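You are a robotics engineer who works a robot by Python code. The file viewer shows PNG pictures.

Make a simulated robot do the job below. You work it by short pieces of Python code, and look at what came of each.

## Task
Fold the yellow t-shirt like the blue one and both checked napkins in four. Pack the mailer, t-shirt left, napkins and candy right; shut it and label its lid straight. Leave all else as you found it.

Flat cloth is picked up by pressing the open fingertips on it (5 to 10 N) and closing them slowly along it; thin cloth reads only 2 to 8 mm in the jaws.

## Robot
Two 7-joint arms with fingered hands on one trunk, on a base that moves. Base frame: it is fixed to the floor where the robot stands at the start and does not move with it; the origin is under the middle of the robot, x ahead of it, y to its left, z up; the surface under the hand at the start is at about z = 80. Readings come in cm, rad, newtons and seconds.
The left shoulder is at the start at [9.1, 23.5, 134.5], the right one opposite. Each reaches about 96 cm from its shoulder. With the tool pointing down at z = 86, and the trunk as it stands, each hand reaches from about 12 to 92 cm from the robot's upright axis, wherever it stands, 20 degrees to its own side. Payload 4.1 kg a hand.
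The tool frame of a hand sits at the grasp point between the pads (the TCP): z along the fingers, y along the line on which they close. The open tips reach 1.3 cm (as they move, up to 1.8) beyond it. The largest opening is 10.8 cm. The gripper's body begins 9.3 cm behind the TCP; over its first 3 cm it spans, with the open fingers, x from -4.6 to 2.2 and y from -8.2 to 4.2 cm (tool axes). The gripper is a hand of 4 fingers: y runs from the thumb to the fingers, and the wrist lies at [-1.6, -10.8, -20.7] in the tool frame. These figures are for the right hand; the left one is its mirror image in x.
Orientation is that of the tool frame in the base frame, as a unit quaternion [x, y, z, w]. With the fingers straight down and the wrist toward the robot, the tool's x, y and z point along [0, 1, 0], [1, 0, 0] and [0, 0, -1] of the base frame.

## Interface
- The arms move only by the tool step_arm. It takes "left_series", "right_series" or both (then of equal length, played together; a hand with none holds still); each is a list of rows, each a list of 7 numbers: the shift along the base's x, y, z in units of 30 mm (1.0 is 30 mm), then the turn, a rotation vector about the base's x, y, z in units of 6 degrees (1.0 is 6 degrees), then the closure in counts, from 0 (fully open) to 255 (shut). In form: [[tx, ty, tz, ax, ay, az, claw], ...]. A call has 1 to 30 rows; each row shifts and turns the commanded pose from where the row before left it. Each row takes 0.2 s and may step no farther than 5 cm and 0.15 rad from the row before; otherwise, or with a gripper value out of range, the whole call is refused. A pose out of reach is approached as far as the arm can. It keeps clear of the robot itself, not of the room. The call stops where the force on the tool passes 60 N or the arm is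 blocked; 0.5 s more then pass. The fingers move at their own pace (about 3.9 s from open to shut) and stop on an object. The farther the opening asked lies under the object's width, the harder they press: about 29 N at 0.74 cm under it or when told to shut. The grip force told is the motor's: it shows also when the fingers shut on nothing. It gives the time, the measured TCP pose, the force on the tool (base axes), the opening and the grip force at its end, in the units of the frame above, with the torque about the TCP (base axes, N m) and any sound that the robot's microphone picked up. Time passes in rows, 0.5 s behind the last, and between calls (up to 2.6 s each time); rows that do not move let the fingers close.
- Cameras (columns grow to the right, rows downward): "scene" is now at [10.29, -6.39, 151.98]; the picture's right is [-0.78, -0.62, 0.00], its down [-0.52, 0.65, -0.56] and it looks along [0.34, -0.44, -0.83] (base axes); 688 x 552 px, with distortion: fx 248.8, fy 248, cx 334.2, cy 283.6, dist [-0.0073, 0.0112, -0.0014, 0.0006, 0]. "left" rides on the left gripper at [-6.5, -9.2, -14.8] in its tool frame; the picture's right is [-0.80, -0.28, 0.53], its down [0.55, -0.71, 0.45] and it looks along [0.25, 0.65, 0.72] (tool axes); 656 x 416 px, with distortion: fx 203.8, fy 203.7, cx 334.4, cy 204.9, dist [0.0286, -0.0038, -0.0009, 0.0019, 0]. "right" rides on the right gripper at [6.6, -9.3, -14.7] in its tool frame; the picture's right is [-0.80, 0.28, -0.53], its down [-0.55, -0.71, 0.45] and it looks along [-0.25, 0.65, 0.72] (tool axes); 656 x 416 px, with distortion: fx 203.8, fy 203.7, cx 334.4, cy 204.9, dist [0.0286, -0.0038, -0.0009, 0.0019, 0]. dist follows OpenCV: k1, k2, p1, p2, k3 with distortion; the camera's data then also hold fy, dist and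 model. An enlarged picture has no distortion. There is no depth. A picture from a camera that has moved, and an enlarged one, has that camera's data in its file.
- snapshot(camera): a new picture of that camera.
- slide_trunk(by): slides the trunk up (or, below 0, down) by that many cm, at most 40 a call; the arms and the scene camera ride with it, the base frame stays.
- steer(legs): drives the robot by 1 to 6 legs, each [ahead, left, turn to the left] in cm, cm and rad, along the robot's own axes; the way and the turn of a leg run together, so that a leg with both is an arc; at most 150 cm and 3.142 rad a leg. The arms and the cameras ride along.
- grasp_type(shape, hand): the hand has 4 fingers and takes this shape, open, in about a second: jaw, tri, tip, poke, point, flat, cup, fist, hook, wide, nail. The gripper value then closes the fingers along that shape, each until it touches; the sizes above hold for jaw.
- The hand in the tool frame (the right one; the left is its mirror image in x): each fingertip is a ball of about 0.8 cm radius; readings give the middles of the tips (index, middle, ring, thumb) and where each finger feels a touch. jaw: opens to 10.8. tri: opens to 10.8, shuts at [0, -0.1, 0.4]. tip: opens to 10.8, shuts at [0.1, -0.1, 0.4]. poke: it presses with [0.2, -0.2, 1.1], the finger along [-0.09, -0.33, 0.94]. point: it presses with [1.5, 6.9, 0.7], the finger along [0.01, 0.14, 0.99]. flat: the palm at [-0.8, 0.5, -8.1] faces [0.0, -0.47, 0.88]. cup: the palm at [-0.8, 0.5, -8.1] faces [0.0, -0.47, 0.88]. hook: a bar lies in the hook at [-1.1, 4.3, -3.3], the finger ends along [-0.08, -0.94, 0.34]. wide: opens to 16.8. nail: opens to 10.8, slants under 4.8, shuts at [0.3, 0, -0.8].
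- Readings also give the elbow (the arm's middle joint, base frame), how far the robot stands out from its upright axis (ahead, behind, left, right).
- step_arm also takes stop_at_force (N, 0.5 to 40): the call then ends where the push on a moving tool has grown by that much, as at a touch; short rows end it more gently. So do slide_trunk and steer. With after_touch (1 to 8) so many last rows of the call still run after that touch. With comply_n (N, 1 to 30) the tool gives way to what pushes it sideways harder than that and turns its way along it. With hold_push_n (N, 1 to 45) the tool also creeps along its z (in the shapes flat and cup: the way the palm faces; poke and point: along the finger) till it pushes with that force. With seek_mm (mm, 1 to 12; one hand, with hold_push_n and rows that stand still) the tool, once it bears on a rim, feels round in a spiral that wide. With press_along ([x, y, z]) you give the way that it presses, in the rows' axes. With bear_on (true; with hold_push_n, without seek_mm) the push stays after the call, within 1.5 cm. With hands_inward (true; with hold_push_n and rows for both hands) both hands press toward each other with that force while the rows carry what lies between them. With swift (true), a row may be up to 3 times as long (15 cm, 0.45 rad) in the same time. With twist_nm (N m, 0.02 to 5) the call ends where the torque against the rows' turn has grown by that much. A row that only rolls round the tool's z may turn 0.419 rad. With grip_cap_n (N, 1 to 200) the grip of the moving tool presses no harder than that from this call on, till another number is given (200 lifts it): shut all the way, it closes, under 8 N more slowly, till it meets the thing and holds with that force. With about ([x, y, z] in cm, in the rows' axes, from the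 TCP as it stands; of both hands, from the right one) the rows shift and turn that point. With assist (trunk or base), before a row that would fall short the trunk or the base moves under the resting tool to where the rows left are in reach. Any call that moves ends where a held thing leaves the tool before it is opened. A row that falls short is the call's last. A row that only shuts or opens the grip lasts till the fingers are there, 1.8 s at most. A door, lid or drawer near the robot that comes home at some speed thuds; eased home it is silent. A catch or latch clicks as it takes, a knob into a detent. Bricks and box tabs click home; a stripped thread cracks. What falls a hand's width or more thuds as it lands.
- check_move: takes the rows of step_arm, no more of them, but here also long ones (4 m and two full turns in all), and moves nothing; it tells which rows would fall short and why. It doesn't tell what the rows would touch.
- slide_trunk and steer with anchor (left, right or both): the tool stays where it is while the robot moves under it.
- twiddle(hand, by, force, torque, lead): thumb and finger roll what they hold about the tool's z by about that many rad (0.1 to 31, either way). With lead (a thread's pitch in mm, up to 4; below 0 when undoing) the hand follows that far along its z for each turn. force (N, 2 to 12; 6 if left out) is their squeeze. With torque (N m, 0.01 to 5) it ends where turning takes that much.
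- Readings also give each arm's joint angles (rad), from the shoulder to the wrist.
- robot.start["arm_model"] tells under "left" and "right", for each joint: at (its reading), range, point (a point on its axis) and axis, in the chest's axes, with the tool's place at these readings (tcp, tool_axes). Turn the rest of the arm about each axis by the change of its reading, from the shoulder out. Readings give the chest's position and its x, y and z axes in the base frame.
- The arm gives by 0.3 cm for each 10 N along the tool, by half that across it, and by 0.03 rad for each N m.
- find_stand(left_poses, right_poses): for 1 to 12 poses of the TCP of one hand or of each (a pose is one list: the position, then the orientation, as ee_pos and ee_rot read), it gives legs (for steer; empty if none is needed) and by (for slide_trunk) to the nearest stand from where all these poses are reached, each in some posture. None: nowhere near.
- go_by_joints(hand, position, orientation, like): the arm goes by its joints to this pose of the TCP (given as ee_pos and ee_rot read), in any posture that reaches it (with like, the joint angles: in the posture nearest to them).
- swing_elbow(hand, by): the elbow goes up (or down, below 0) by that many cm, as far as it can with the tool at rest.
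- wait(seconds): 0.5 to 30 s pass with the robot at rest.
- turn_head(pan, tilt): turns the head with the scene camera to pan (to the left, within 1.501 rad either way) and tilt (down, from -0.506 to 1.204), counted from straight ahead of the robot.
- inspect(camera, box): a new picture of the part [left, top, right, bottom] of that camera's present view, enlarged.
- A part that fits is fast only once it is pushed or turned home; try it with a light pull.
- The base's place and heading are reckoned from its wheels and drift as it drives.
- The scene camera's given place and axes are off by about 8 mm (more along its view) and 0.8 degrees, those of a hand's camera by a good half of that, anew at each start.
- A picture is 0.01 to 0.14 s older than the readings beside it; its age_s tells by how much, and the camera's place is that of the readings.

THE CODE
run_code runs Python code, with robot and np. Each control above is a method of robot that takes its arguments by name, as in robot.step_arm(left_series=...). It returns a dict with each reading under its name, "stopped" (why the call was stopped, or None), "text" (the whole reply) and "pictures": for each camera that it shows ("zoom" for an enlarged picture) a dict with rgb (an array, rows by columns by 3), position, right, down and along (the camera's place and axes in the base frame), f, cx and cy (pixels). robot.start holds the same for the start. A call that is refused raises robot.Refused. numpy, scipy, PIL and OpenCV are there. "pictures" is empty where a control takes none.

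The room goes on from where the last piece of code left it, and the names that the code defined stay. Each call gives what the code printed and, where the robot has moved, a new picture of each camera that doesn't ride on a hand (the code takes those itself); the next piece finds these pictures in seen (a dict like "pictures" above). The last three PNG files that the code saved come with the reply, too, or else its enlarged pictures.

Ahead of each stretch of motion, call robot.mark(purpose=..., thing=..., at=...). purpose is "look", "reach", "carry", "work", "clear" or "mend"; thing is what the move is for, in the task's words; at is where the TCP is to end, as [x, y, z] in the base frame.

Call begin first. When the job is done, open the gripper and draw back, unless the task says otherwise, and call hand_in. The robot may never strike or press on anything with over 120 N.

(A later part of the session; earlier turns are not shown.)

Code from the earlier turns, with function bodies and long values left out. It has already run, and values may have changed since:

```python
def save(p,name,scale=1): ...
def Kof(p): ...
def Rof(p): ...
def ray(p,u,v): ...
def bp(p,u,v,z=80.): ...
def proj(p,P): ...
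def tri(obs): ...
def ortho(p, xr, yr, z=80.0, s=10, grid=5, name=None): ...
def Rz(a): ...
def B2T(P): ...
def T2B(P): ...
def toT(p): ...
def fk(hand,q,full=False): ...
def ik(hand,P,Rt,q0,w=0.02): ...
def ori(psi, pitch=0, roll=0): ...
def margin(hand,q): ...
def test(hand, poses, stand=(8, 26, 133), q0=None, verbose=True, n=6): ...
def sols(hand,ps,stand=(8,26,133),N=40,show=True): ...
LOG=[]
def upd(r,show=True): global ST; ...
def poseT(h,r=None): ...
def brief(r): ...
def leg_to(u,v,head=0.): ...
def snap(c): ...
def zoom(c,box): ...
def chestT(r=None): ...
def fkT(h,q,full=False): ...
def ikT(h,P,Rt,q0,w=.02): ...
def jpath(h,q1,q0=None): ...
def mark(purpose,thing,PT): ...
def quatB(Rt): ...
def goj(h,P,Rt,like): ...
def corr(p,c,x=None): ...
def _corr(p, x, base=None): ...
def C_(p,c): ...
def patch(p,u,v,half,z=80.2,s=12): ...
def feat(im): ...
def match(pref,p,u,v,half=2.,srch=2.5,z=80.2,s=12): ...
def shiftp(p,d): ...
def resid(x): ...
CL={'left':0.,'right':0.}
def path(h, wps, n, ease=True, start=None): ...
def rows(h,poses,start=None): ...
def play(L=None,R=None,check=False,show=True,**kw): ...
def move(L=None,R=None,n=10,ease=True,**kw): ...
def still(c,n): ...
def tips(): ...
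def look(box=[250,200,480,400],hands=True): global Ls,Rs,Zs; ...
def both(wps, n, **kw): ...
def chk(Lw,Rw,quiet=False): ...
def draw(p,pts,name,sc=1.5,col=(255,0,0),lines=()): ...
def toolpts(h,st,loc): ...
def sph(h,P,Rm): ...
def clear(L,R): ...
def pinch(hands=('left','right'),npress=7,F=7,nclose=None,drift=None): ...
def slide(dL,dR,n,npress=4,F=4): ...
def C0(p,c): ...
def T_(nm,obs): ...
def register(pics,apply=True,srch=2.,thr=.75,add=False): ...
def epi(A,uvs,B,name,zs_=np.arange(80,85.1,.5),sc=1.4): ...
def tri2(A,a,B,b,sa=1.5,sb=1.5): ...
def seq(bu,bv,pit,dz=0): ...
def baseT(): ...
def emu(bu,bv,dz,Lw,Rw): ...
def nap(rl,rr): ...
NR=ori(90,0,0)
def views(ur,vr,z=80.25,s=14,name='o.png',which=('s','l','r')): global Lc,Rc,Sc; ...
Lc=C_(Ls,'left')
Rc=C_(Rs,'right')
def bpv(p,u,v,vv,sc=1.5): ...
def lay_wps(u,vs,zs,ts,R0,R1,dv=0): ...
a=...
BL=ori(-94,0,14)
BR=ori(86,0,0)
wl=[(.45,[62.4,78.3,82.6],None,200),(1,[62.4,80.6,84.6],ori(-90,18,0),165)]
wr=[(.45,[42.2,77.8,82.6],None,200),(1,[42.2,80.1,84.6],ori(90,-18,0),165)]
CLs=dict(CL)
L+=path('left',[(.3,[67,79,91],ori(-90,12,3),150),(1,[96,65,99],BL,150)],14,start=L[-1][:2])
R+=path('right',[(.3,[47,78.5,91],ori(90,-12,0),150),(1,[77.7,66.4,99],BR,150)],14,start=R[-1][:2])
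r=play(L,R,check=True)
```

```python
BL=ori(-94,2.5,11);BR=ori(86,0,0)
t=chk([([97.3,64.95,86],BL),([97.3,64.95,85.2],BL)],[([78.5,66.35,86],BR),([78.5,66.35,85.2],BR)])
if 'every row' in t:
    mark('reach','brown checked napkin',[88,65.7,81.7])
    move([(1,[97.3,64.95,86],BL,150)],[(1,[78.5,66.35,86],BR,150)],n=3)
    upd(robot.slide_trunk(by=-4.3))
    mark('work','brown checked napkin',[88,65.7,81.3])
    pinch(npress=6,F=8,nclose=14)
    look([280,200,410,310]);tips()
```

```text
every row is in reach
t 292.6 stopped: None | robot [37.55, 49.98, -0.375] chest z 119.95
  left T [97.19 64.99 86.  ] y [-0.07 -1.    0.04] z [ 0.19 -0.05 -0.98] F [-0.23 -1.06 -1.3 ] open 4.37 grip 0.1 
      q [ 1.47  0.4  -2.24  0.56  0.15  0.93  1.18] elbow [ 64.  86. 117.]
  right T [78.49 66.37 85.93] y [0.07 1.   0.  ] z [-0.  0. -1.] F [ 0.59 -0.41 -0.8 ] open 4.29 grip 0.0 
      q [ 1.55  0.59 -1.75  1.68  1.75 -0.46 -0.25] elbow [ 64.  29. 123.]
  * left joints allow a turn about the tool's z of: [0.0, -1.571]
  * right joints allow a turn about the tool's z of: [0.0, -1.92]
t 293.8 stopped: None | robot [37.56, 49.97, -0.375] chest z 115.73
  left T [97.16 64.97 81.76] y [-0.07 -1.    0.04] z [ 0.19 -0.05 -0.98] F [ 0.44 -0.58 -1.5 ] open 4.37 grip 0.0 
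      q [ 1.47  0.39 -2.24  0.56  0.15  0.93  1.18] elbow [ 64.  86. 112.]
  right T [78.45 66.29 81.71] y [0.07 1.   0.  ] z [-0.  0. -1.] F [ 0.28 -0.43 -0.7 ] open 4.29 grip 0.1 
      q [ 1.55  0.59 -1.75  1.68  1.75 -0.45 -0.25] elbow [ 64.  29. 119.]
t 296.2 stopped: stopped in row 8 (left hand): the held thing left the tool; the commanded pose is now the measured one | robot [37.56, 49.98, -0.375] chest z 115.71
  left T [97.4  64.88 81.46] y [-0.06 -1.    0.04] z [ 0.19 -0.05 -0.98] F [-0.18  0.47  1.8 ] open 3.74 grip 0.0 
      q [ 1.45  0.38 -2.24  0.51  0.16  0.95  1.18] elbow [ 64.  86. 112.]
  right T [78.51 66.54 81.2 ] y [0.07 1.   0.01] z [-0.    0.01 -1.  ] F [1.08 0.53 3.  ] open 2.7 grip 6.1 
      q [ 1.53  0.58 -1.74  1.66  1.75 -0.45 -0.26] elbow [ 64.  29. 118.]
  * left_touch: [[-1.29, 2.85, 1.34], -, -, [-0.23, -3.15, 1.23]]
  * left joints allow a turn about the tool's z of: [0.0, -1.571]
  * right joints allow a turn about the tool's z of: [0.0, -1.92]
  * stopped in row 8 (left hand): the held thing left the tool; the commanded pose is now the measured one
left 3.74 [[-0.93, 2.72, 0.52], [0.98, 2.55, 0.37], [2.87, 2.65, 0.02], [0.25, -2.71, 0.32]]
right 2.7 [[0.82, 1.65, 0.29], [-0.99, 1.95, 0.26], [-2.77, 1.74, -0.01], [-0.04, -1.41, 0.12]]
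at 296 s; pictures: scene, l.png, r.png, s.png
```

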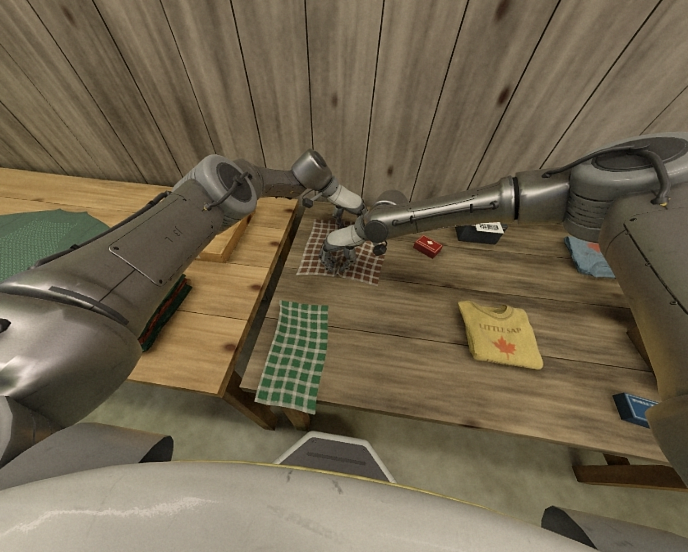

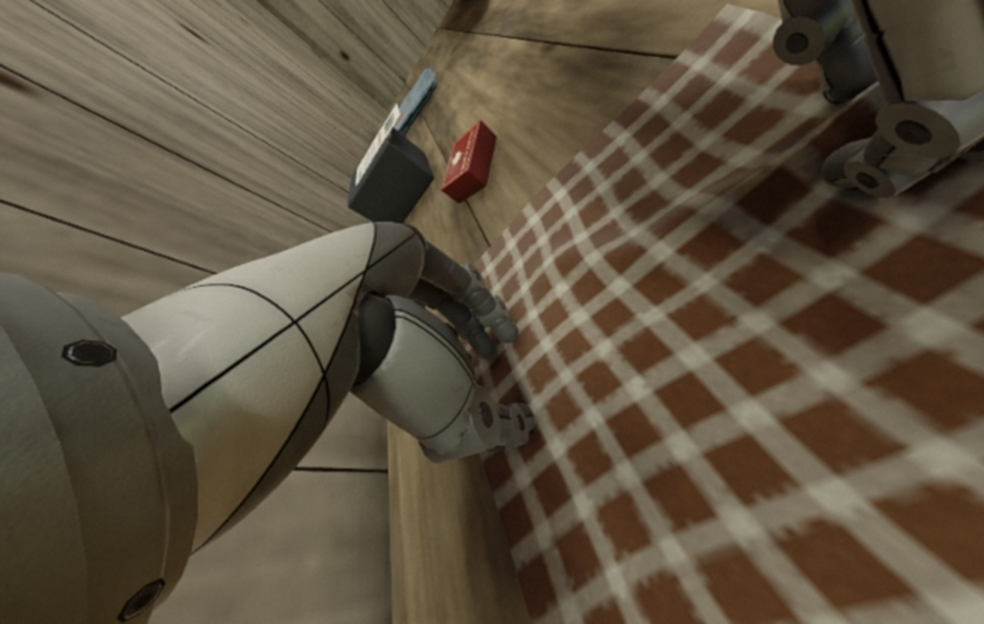

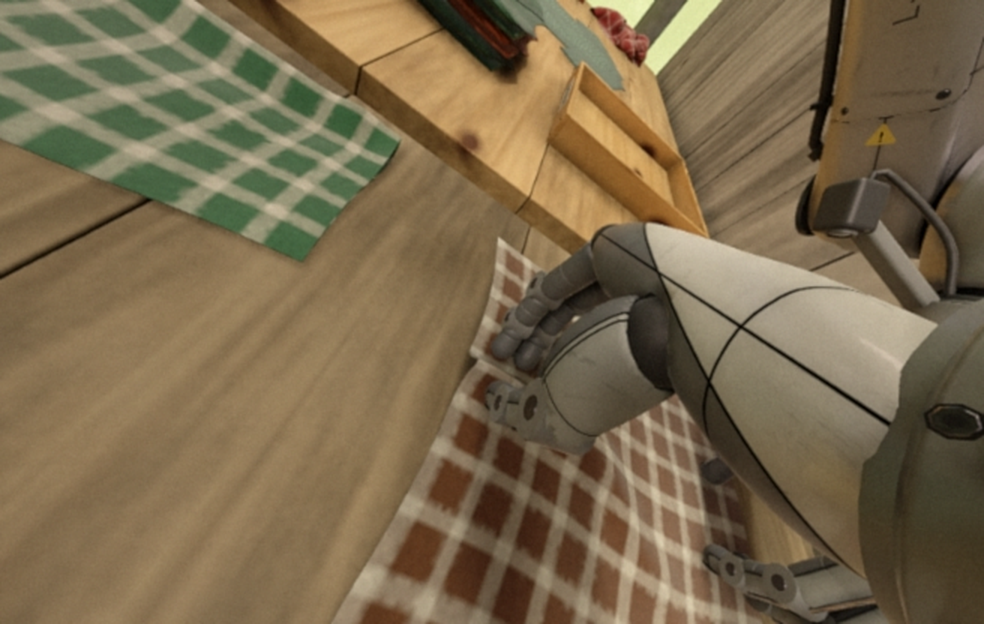

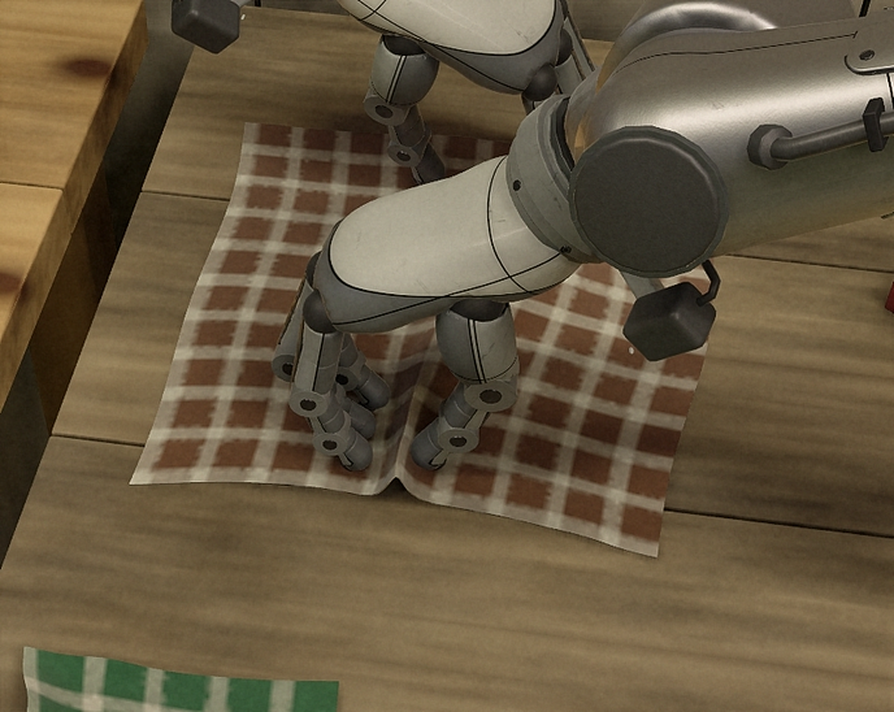

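```python
play(still(166,5)+still((166,255),12)+still(255,2),hold_push_n=8,press_along=[0,0,-1])
play(None,still(192,3)+still((192,255),8)+still(255,2),hold_push_n=7,press_along=[0,0,-1])
look([280,200,410,310]);tips()
```

```text
t 300.8 stopped: stopped in row 16 (left hand): the held thing left the tool; the commanded pose is now the measured one | robot [37.55, 49.98, -0.375] chest z 115.71
  left T [97.36 64.69 81.37] y [-0.06 -1.    0.05] z [ 0.19 -0.06 -0.98] F [-0.52  0.23  1.7 ] open 0.52 grip 20.8 
      q [ 1.45  0.37 -2.24  0.51  0.16  0.95  1.18] elbow [ 64.  86. 111.]
  right T [78.49 66.54 81.32] y [0.07 1.   0.01] z [-0.    0.01 -1.  ] F [ 0.45 -0.04  2.7 ] open 2.13 grip 0.4 
      q [ 1.54  0.58 -1.74  1.67  1.75 -0.45 -0.25] elbow [ 64.  29. 118.]
  * left joints allow a turn about the tool's z of: [0.0, -1.396]
  * stopped in row 16 (left hand): the held thing left the tool; the commanded pose is now the measured one
t 305.1 stopped: None | robot [37.55, 49.97, -0.377] chest z 115.73
  left T [97.3  64.6  81.49] y [-0.07 -1.    0.05] z [ 0.19 -0.06 -0.98] F [-1.76  0.38  3.6 ] open 0.36 grip 0.3 
      q [ 1.45  0.37 -2.24  0.5   0.16  0.96  1.18] elbow [ 64.  86. 111.]
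  right T [78.53 66.57 81.22] y [0.07 1.   0.01] z [-0.    0.01 -1.  ] F [ 2.15 -0.55  7.6 ] open 0.68 grip 29.9 
      q [ 1.53  0.58 -1.74  1.66  1.75 -0.45 -0.26] elbow [ 64.  29. 118.]
  * left_touch: [[-1.34, 0.93, 1.25], -, -, -]
  * right joints allow a turn about the tool's z of: [0.0, -1.92]
left 0.36 [[-0.98, 0.84, 0.44], [0.95, 0.85, 0.35], [2.74, 0.88, -0.01], [-0.09, -1.13, 0.28]]
right 0.68 [[0.63, 0.98, 0.3], [-0.92, 1.12, 0.25], [-2.74, 0.69, -0.02], [0.17, -0.51, 0.05]]
at 305 s; pictures: scene, l.png, r.png, s.png
```

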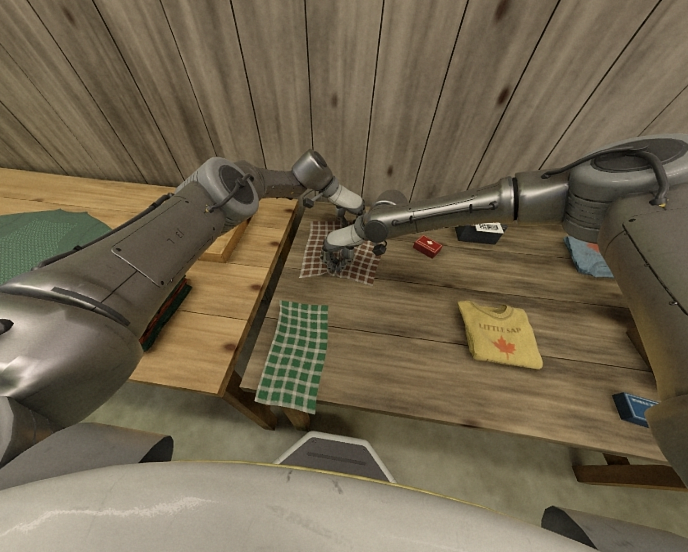

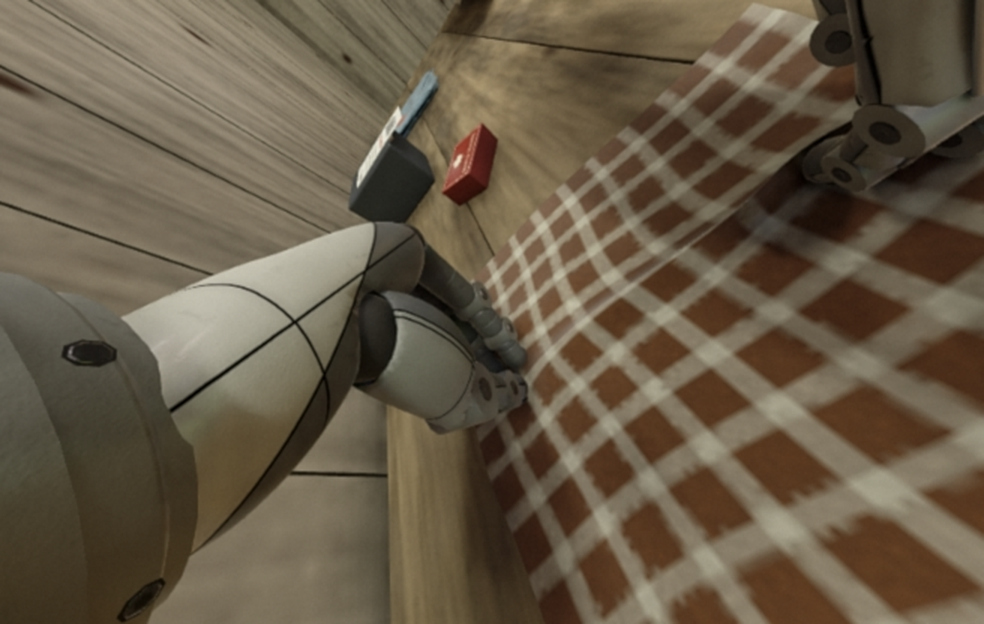

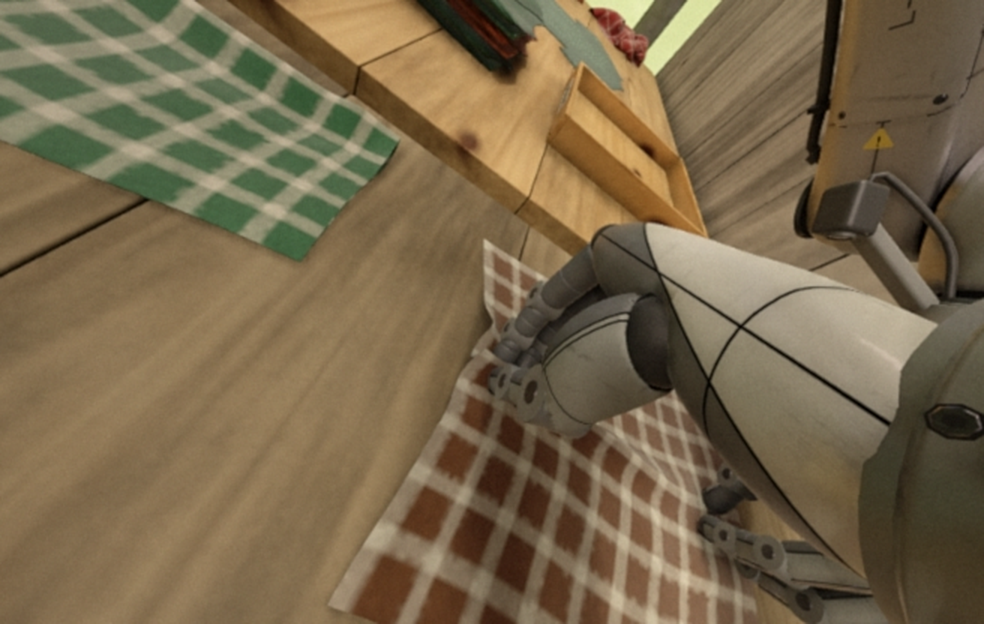

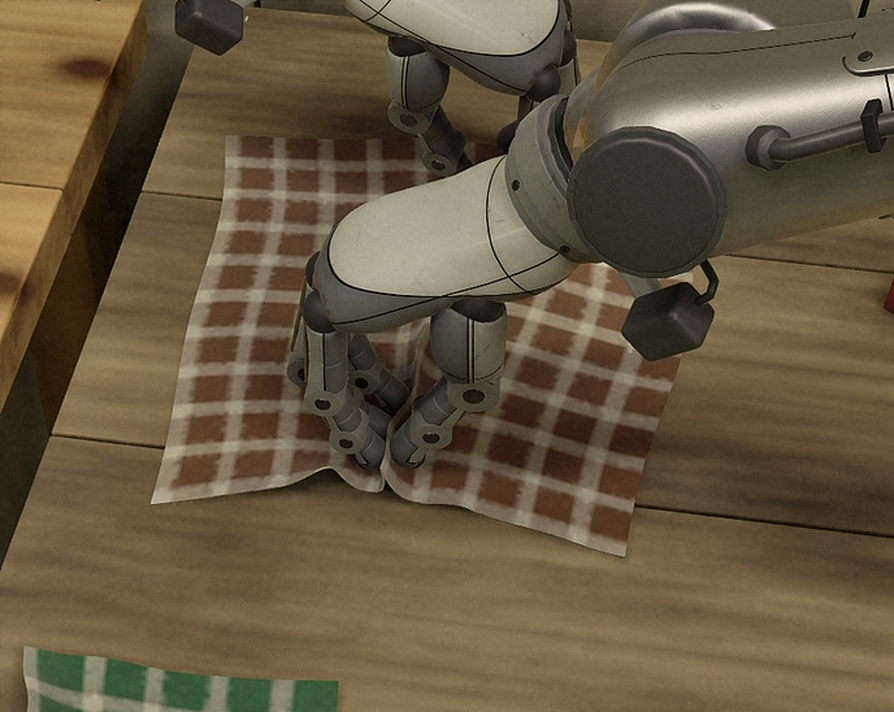

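```python
print([ (l.get('left_mean force'),l.get('right_mean force')) for l in LOG[-12:] if 'left_mean force' in l or 'right_mean force' in l])
CL['left']=250;CL['right']=255
wl=[(.25,[97.0,64.8,83.6],ori(-94,2,11),235),(1,[91.2,65.8,83.4],ori(-92,1,-1),150)]
wr=[(.25,[78.4,66.5,82.3],None,255),(1,[71.8,66.4,82.8],BR,255)]
L=path('left',wl,10,ease=False);R=path('right',wr,10,ease=False)
r=play(L,R,check=True);print(clear(L,R))
if 'every row is in reach' in r['text']:
    mark('mend','brown checked napkin',[91.2,65.8,83.4])
    play(L,R);look([280,210,410,320]);views((62,100),(48,84),s=14)
```

```text
[([0.4, -0.55, 7.19], [0.38, 0.23, 3.71]), ([-1.2, 0.77, 6.52], [0.32, -0.42, 6.34]), ([-0.87, -0.65, 7.53], [0.87, -0.11, 4.19]), ([-0.92, 0.28, 4.07], [1.38, -0.77, 6.9])]
every row is in reach
left fingertips at the last pose, as now bent (base frame): [[107.9, 27.9, 82.8], [109.7, 27.1, 82.8], [111.3, 26.4, 83.2], [109.5, 29.4, 82.9]]
right fingertips at the last pose, as now bent (base frame): [[91.0, 37.2, 82.3], [92.4, 36.6, 82.3], [93.8, 35.5, 82.6], [90.7, 35.7, 82.5]]
[ 9.1  9.4  9.6  9.9 10.2 10.6 11.  11.4 11.9 12.4]
t 308.4 stopped: None | robot [37.55, 49.98, -0.375] chest z 115.76
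  left T [91.1  65.9  83.26] y [-0.04 -1.    0.02] z [-0.02 -0.02 -1.  ] F [ 0.87  1.63 -0.2 ] open 4.29 grip 0.0 
      q [ 1.54  0.51 -2.2   0.81  0.    0.95  1.4 ] elbow [ 64.  89. 117.]
  right T [71.76 66.42 82.54] y [ 0.07  1.   -0.  ] z [-0. -0. -1.] F [-0.66  1.68  0.  ] open 0.44 grip 28.5 
      q [ 1.59  0.65 -1.86  1.93  1.3  -0.36  0.24] elbow [ 63.  27. 121.]
  * left joints allow a turn about the tool's z of: [0.175, -2.094]
  * right joints allow a turn about the tool's z of: [0.0, 0.0]
at 309 s; pictures: scene, r.png, s.png, o.png
```

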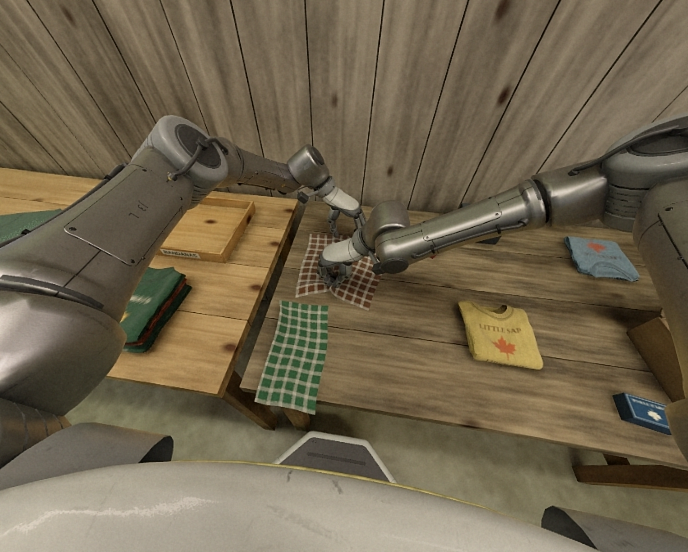

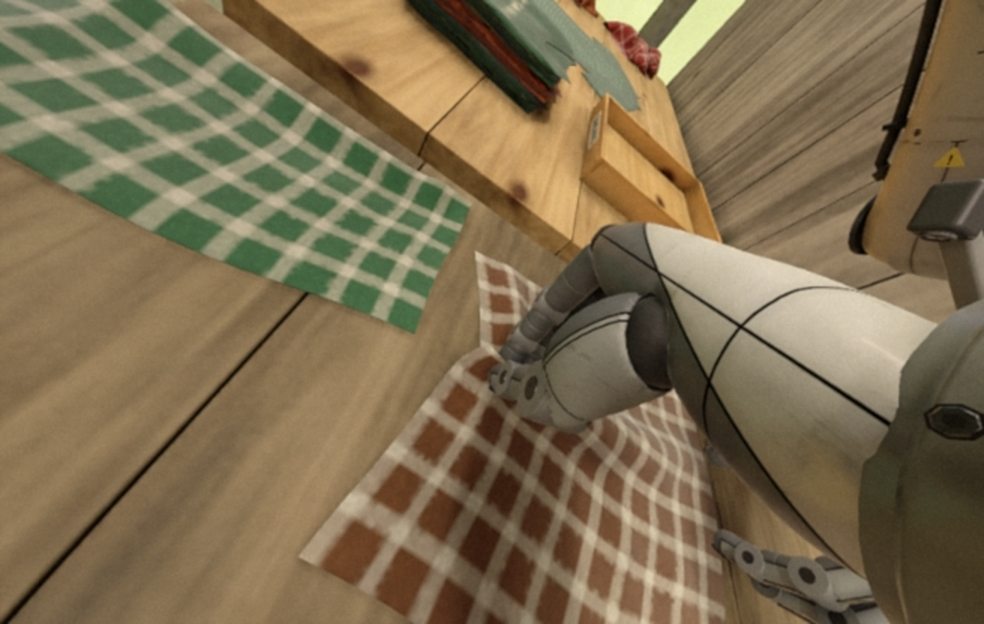

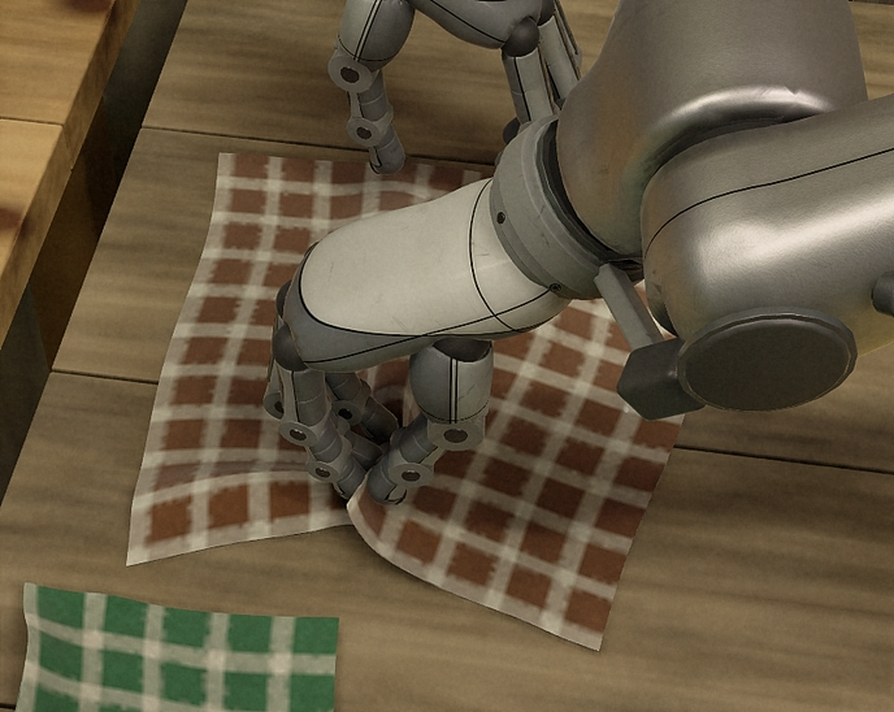

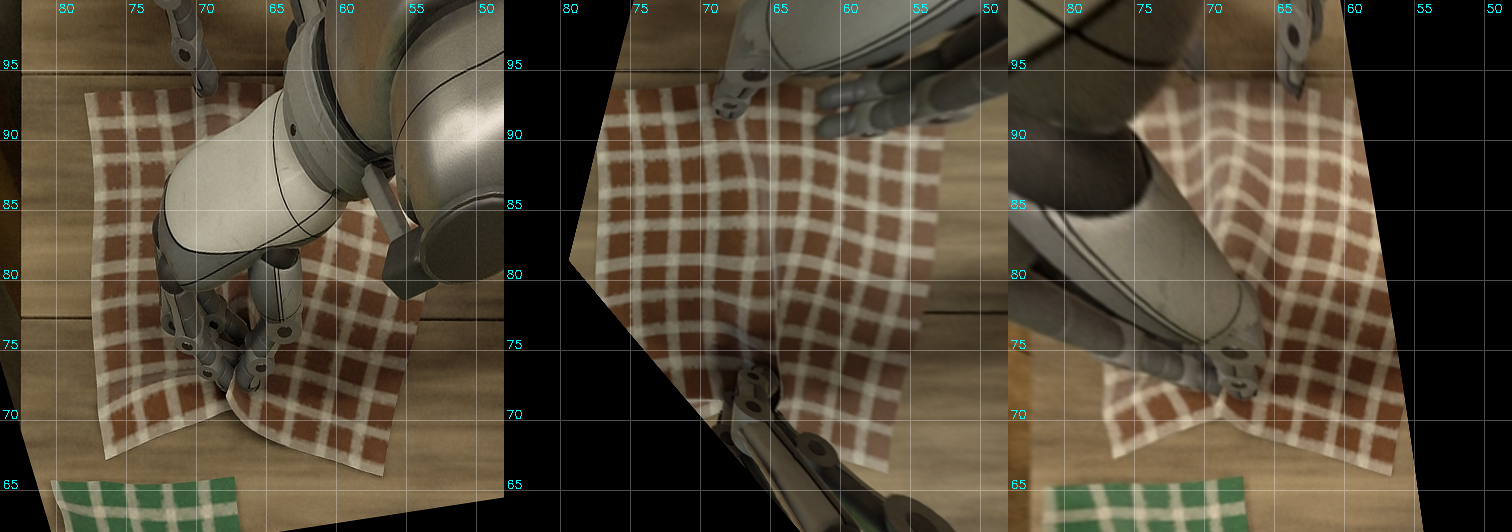

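```python
BL=ori(-93,1.2,-1)
mark('work','brown checked napkin',[90.6,65.3,81.3])
move([(1,[90.6,65.3,81.6],BL,150)],None,n=3)
play(still(150,7)+still((150,255),14)+still(255,2),hold_push_n=9,press_along=[0,0,-1])
look([280,210,410,320]);tips();views((62,100),(48,84),s=14)
```

```text
t 310.7 stopped: None | robot [37.55, 49.98, -0.375] chest z 115.76
  left T [90.79 65.18 81.57] y [-0.05 -1.    0.02] z [-0.02 -0.02 -1.  ] F [0.83 1.18 0.7 ] open 4.29 grip 0.1 
      q [ 1.52  0.48 -2.19  0.78  0.    0.94  1.39] elbow [ 64.  89. 115.]
  right T [71.74 66.39 82.58] y [ 0.07  1.   -0.  ] z [-0. -0. -1.] F [-0.79  1.73 -0.1 ] open 0.44 grip 28.5 
      q [ 1.59  0.65 -1.86  1.93  1.3  -0.36  0.24] elbow [ 63.  27. 121.]
  * left joints allow a turn about the tool's z of: [0.175, -1.92]
t 318.2 stopped: stopped in row 23 (left hand): the held thing left the tool; the commanded pose is now the measured one | robot [37.55, 49.98, -0.375] chest z 115.76
  left T [90.87 65.16 81.29] y [-0.04 -1.    0.02] z [-0.02 -0.02 -1.  ] F [-0.61  0.19  5.6 ] open 0.0 grip 29.3 
      q [ 1.5   0.47 -2.19  0.76  0.01  0.96  1.38] elbow [ 64.  89. 115.]
  right T [71.7  66.41 82.6 ] y [ 0.07  1.   -0.  ] z [-0. -0. -1.] F [-1.1   1.72 -0.4 ] open 0.44 grip 29.1 
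      q [ 1.59  0.65 -1.86  1.93  1.3  -0.36  0.24] elbow [ 63.  27. 121.]
  * left joints allow a turn about the tool's z of: [0.175, -1.92]
  * stopped in row 23 (left hand): the held thing left the tool; the commanded pose is now the measured one
left 0.0 [[-1.03, 1.0, 0.42], [0.98, -0.11, -0.08], [2.85, 0.45, 0.14], [-0.48, 0.85, -0.31]]
right 0.44 [[0.2, 1.28, 0.44], [-1.01, 0.78, 0.3], [-2.73, 0.52, 0.02], [0.15, -0.3, 0.05]]
at 318 s; pictures: scene, r.png, s.png, o.png
```

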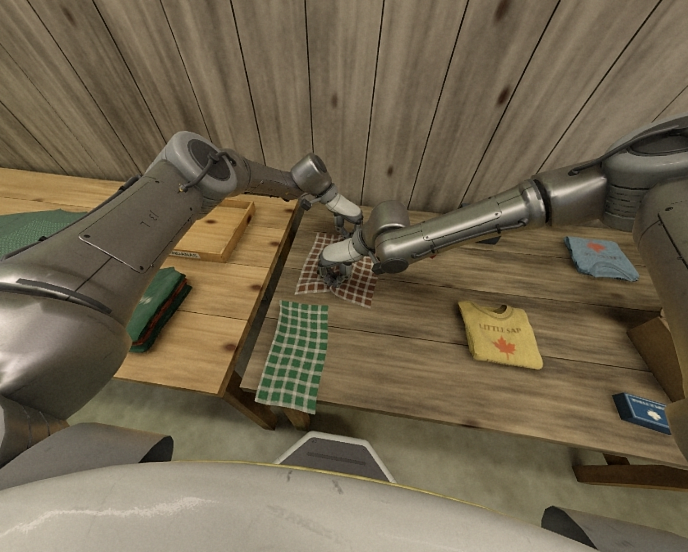

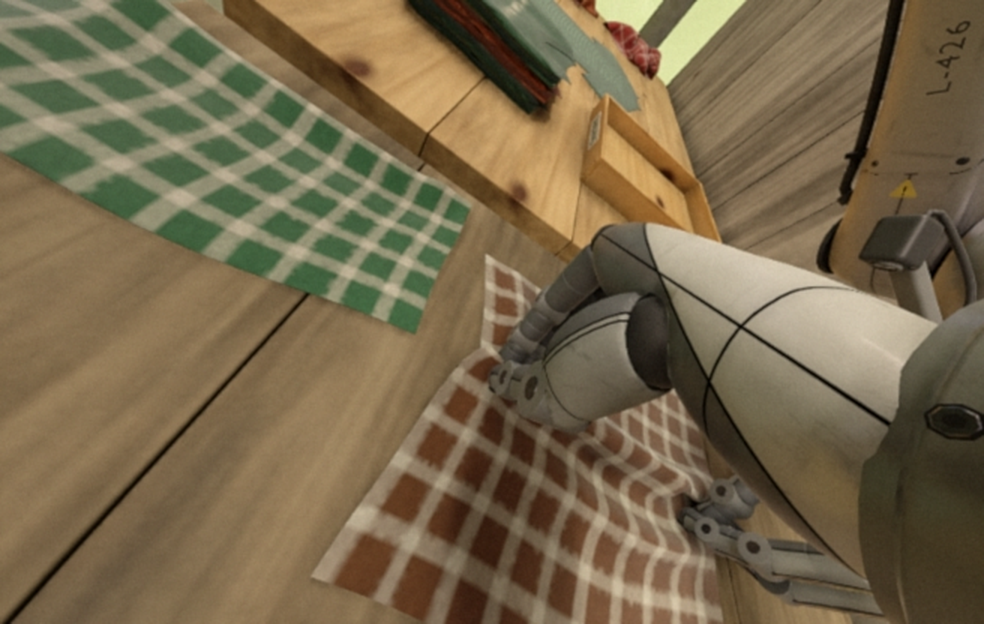

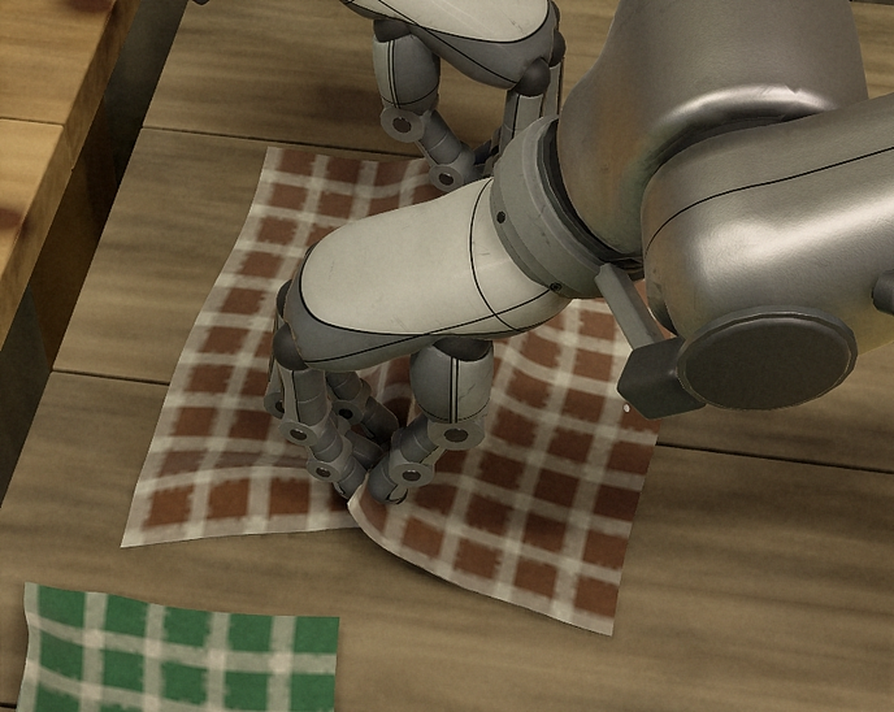

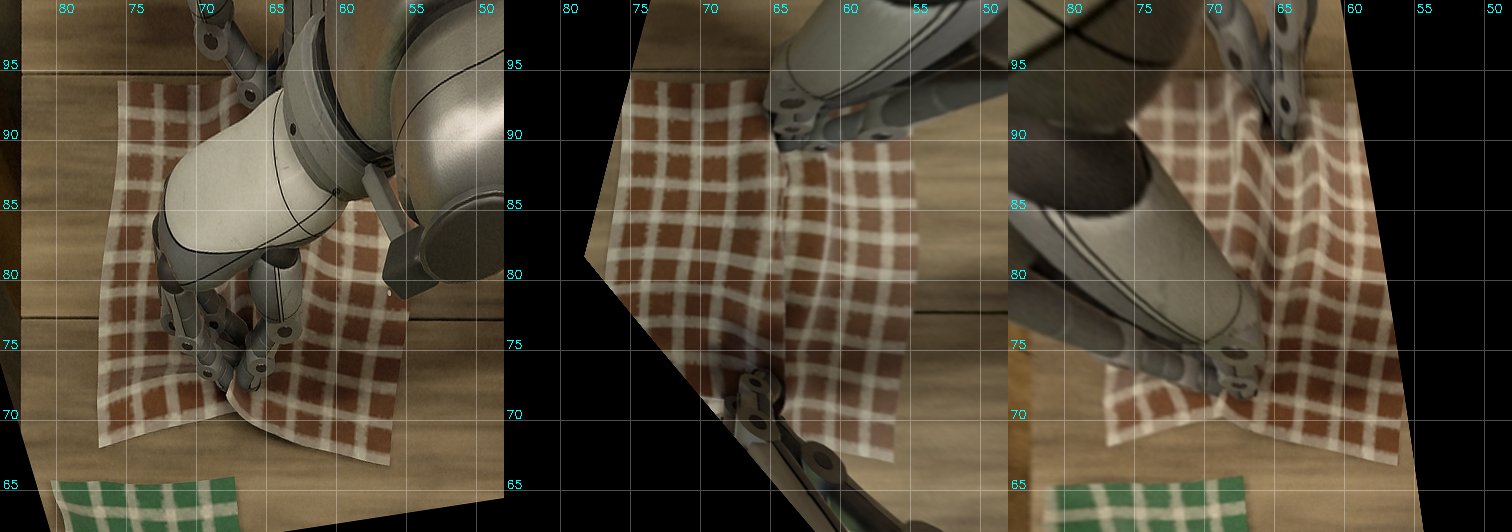

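```python
CL['left']=CL['right']=255
mark('work','brown checked napkin',[81,65.8,87])
upd(robot.slide_trunk(by=5))
look([280,210,410,320]);tips()
```

```text
t 319.7 stopped: None | robot [37.55, 49.97, -0.375] chest z 120.93
  left T [90.88 65.18 85.93] y [-0.05 -1.    0.02] z [-0.02 -0.02 -1.  ] F [-0.41 -0.05 -0.1 ] open 0.0 grip 2.8 
      q [ 1.5   0.47 -2.19  0.76  0.    0.95  1.38] elbow [ 64.  89. 120.]
  right T [71.77 66.38 87.54] y [ 0.07  1.   -0.  ] z [-0. -0. -1.] F [-0.21 -0.83  1.5 ] open 0.44 grip 28.6 
      q [ 1.58  0.65 -1.86  1.93  1.29 -0.36  0.24] elbow [ 63.  27. 126.]
left 0.0 [[-1.22, 1.07, 0.59], [1.11, 0.05, 0.07], [2.85, 0.45, 0.14], [-0.33, 0.62, -0.18]]
right 0.44 [[0.2, 1.28, 0.44], [-1.01, 0.78, 0.3], [-2.73, 0.52, 0.02], [0.15, -0.3, 0.05]]
at 320 s; pictures: scene, l.png, r.png, s.png
```

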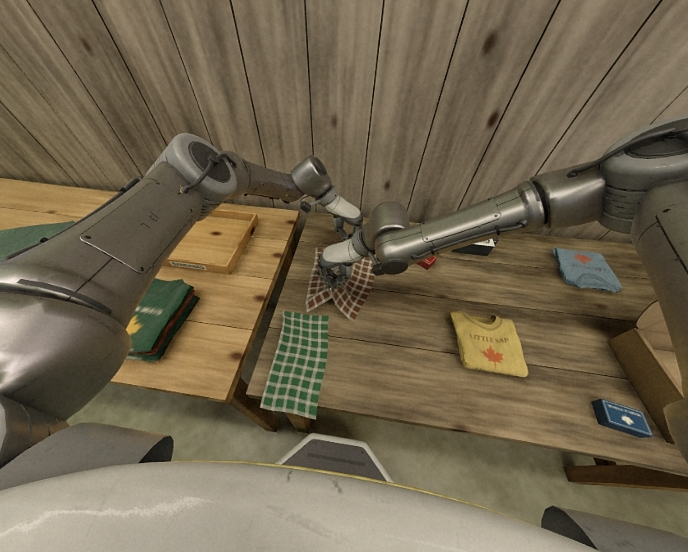

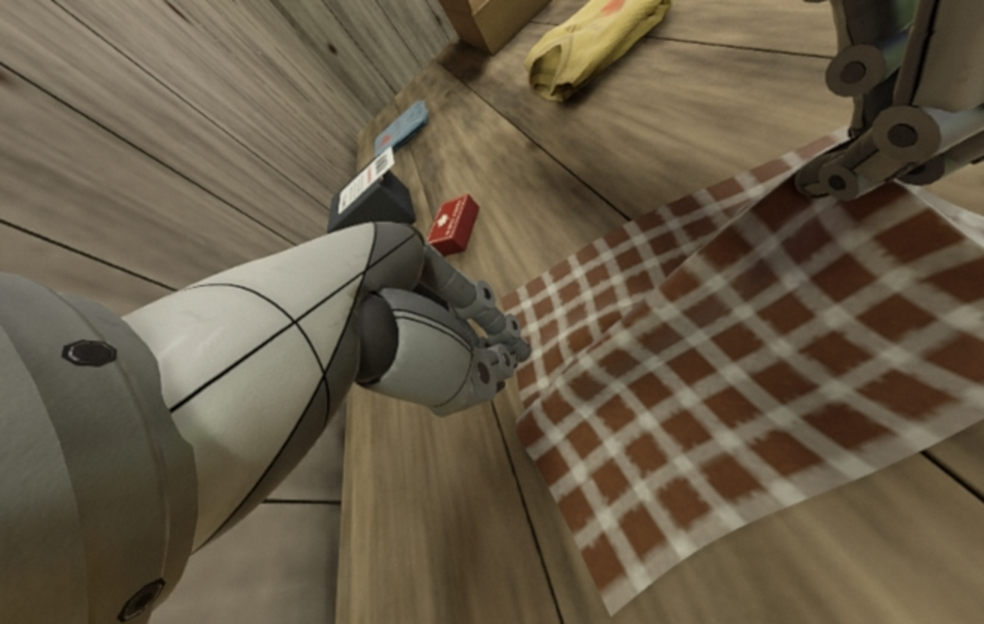

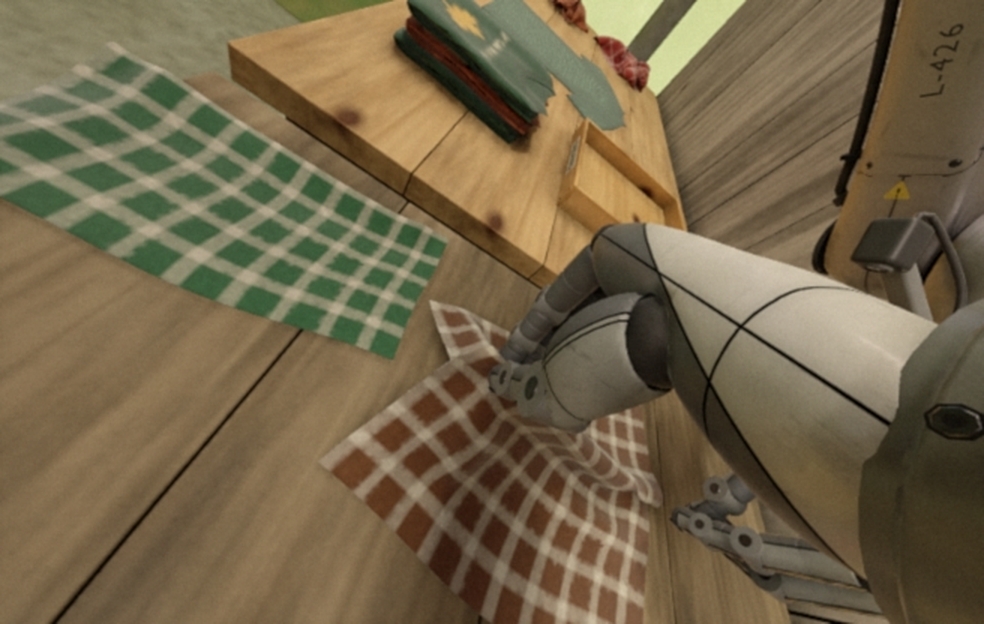

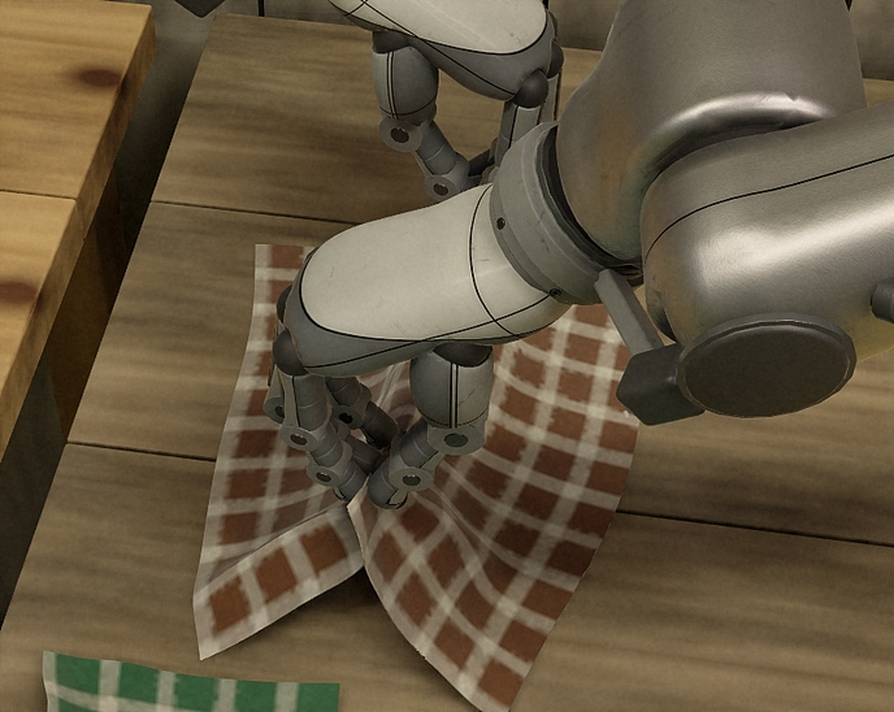

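```python
views((62,100),(48,84),s=14,which=('l','r'))
Z1=zoom('left',[300,150,520,416]);save(Z1,'l.png',1.6)
print(tri2(Lc,(527,412),Rc,(657,497)), bp(Lc,611/1.5,614/1.5,80.25), bp(Lc,503/1.5,299/1.5,80.25))
```

```text
(array([91.93, 66.08, 81.76]), array([0.03, 0.03])) [92.4  76.09 80.25] [90.45 54.56 80.25]
at 320 s; pictures: o.png, l.png
```

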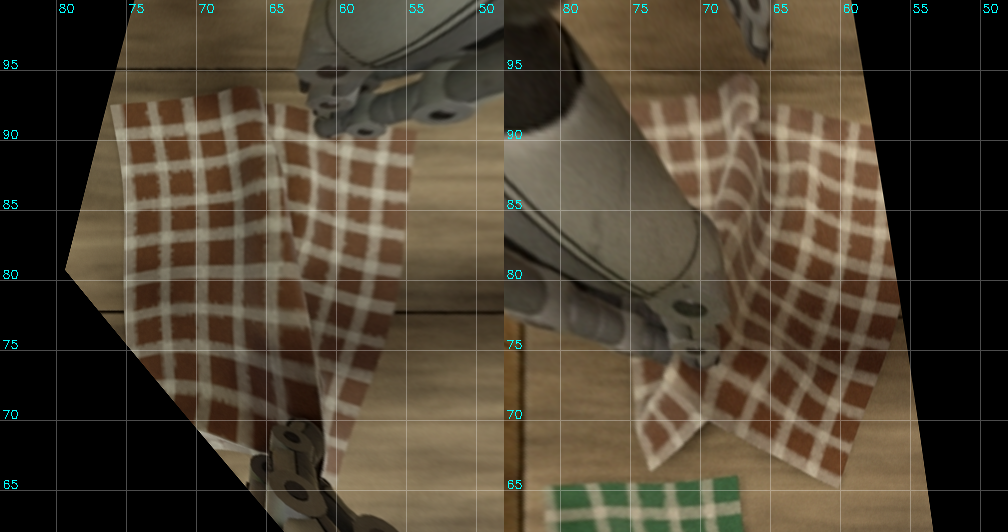

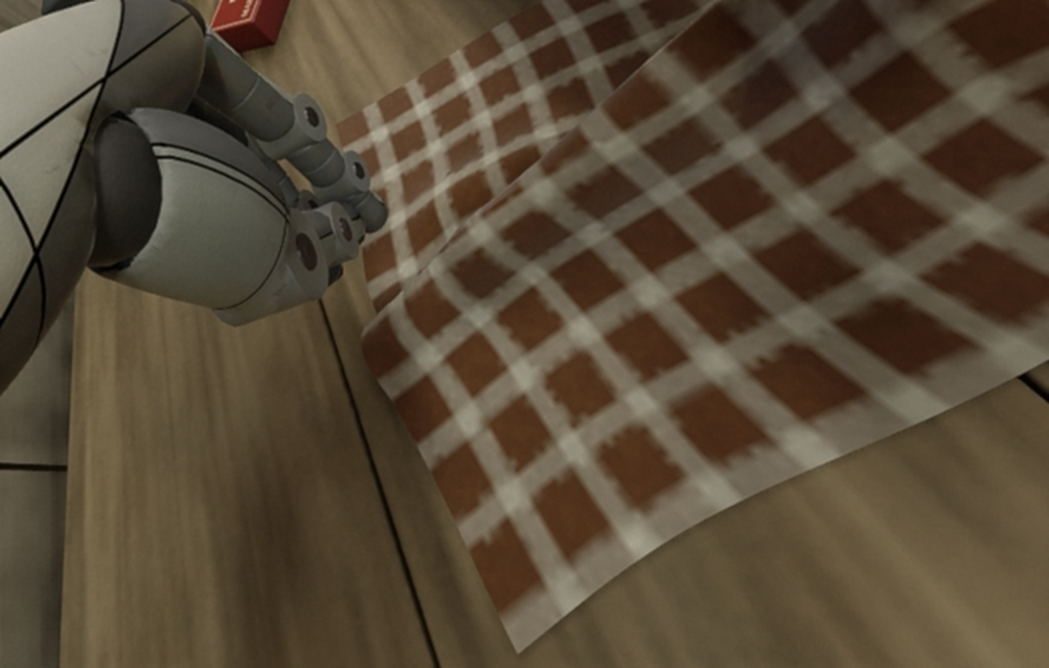

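```python
BL=ori(-92,1.0,-1)
CL['left']=245
mark('mend','brown checked napkin',[88.8,65.35,81.3])
wl=[(.75,[89.2,65.35,84],BL,150),(1,[88.8,65.35,81.7],BL,150)]
L=path('left',wl,11,ease=False)
r=play(L,check=True)
if 'every row is in reach' in r['text']:
    play(L)
    r=play(still(150,6)+still((150,255),14)+still(255,2),hold_push_n=7,press_along=[0,0,-1],grip_cap_n=15)
    look([280,210,410,320]);tips()
```

```text
every row is in reach
left fingertips at the last pose, as now bent (base frame): [[105.1, 28.4, 81.3], [107.5, 28.4, 81.7], [109.0, 27.3, 81.7], [106.0, 28.4, 82.1]]
t 323.2 stopped: None | robot [37.55, 49.98, -0.375] chest z 120.93
  left T [88.81 65.29 81.84] y [-0.04 -1.    0.02] z [-0.02 -0.02 -1.  ] F [ 0.36  0.46 -0.2 ] open 4.21 grip 0.0 
      q [ 1.45  0.49 -2.16  0.84 -0.03  0.85  1.35] elbow [ 64.  90. 118.]
  right T [71.73 66.39 87.62] y [ 0.07  1.   -0.  ] z [-0. -0. -1.] F [-0.56 -0.76  0.9 ] open 0.44 grip 29.3 
      q [ 1.58  0.65 -1.86  1.93  1.29 -0.36  0.24] elbow [ 63.  27. 126.]
  * left joints allow a turn about the tool's z of: [0.349, -1.396]
t 330.3 stopped: None | robot [37.55, 49.98, -0.377] chest z 120.93
  left T [88.84 65.33 81.19] y [-0.04 -1.    0.02] z [-0.02 -0.02 -1.  ] F [0.52 0.31 6.3 ] open 0.91 grip 15.6 
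      q [ 1.43  0.48 -2.16  0.82 -0.03  0.85  1.35] elbow [ 64.  90. 117.]
  right T [71.71 66.38 87.62] y [ 0.07  1.   -0.  ] z [-0. -0. -1.] F [-0.47 -0.72  0.8 ] open 0.44 grip 29.3 
      q [ 1.58  0.65 -1.86  1.93  1.3  -0.36  0.24] elbow [ 63.  27. 126.]
  * left joints allow a turn about the tool's z of: [0.349, -1.396]
left 0.91 [[-0.82, 1.08, 0.26], [1.02, 1.07, 0.34], [2.81, 0.87, 0.04], [-0.21, -0.49, 0.09]]
right 0.44 [[0.2, 1.28, 0.44], [-1.01, 0.78, 0.3], [-2.73, 0.52, 0.02], [0.15, -0.3, 0.05]]
at 330 s; pictures: scene, l.png, r.png, s.png
```

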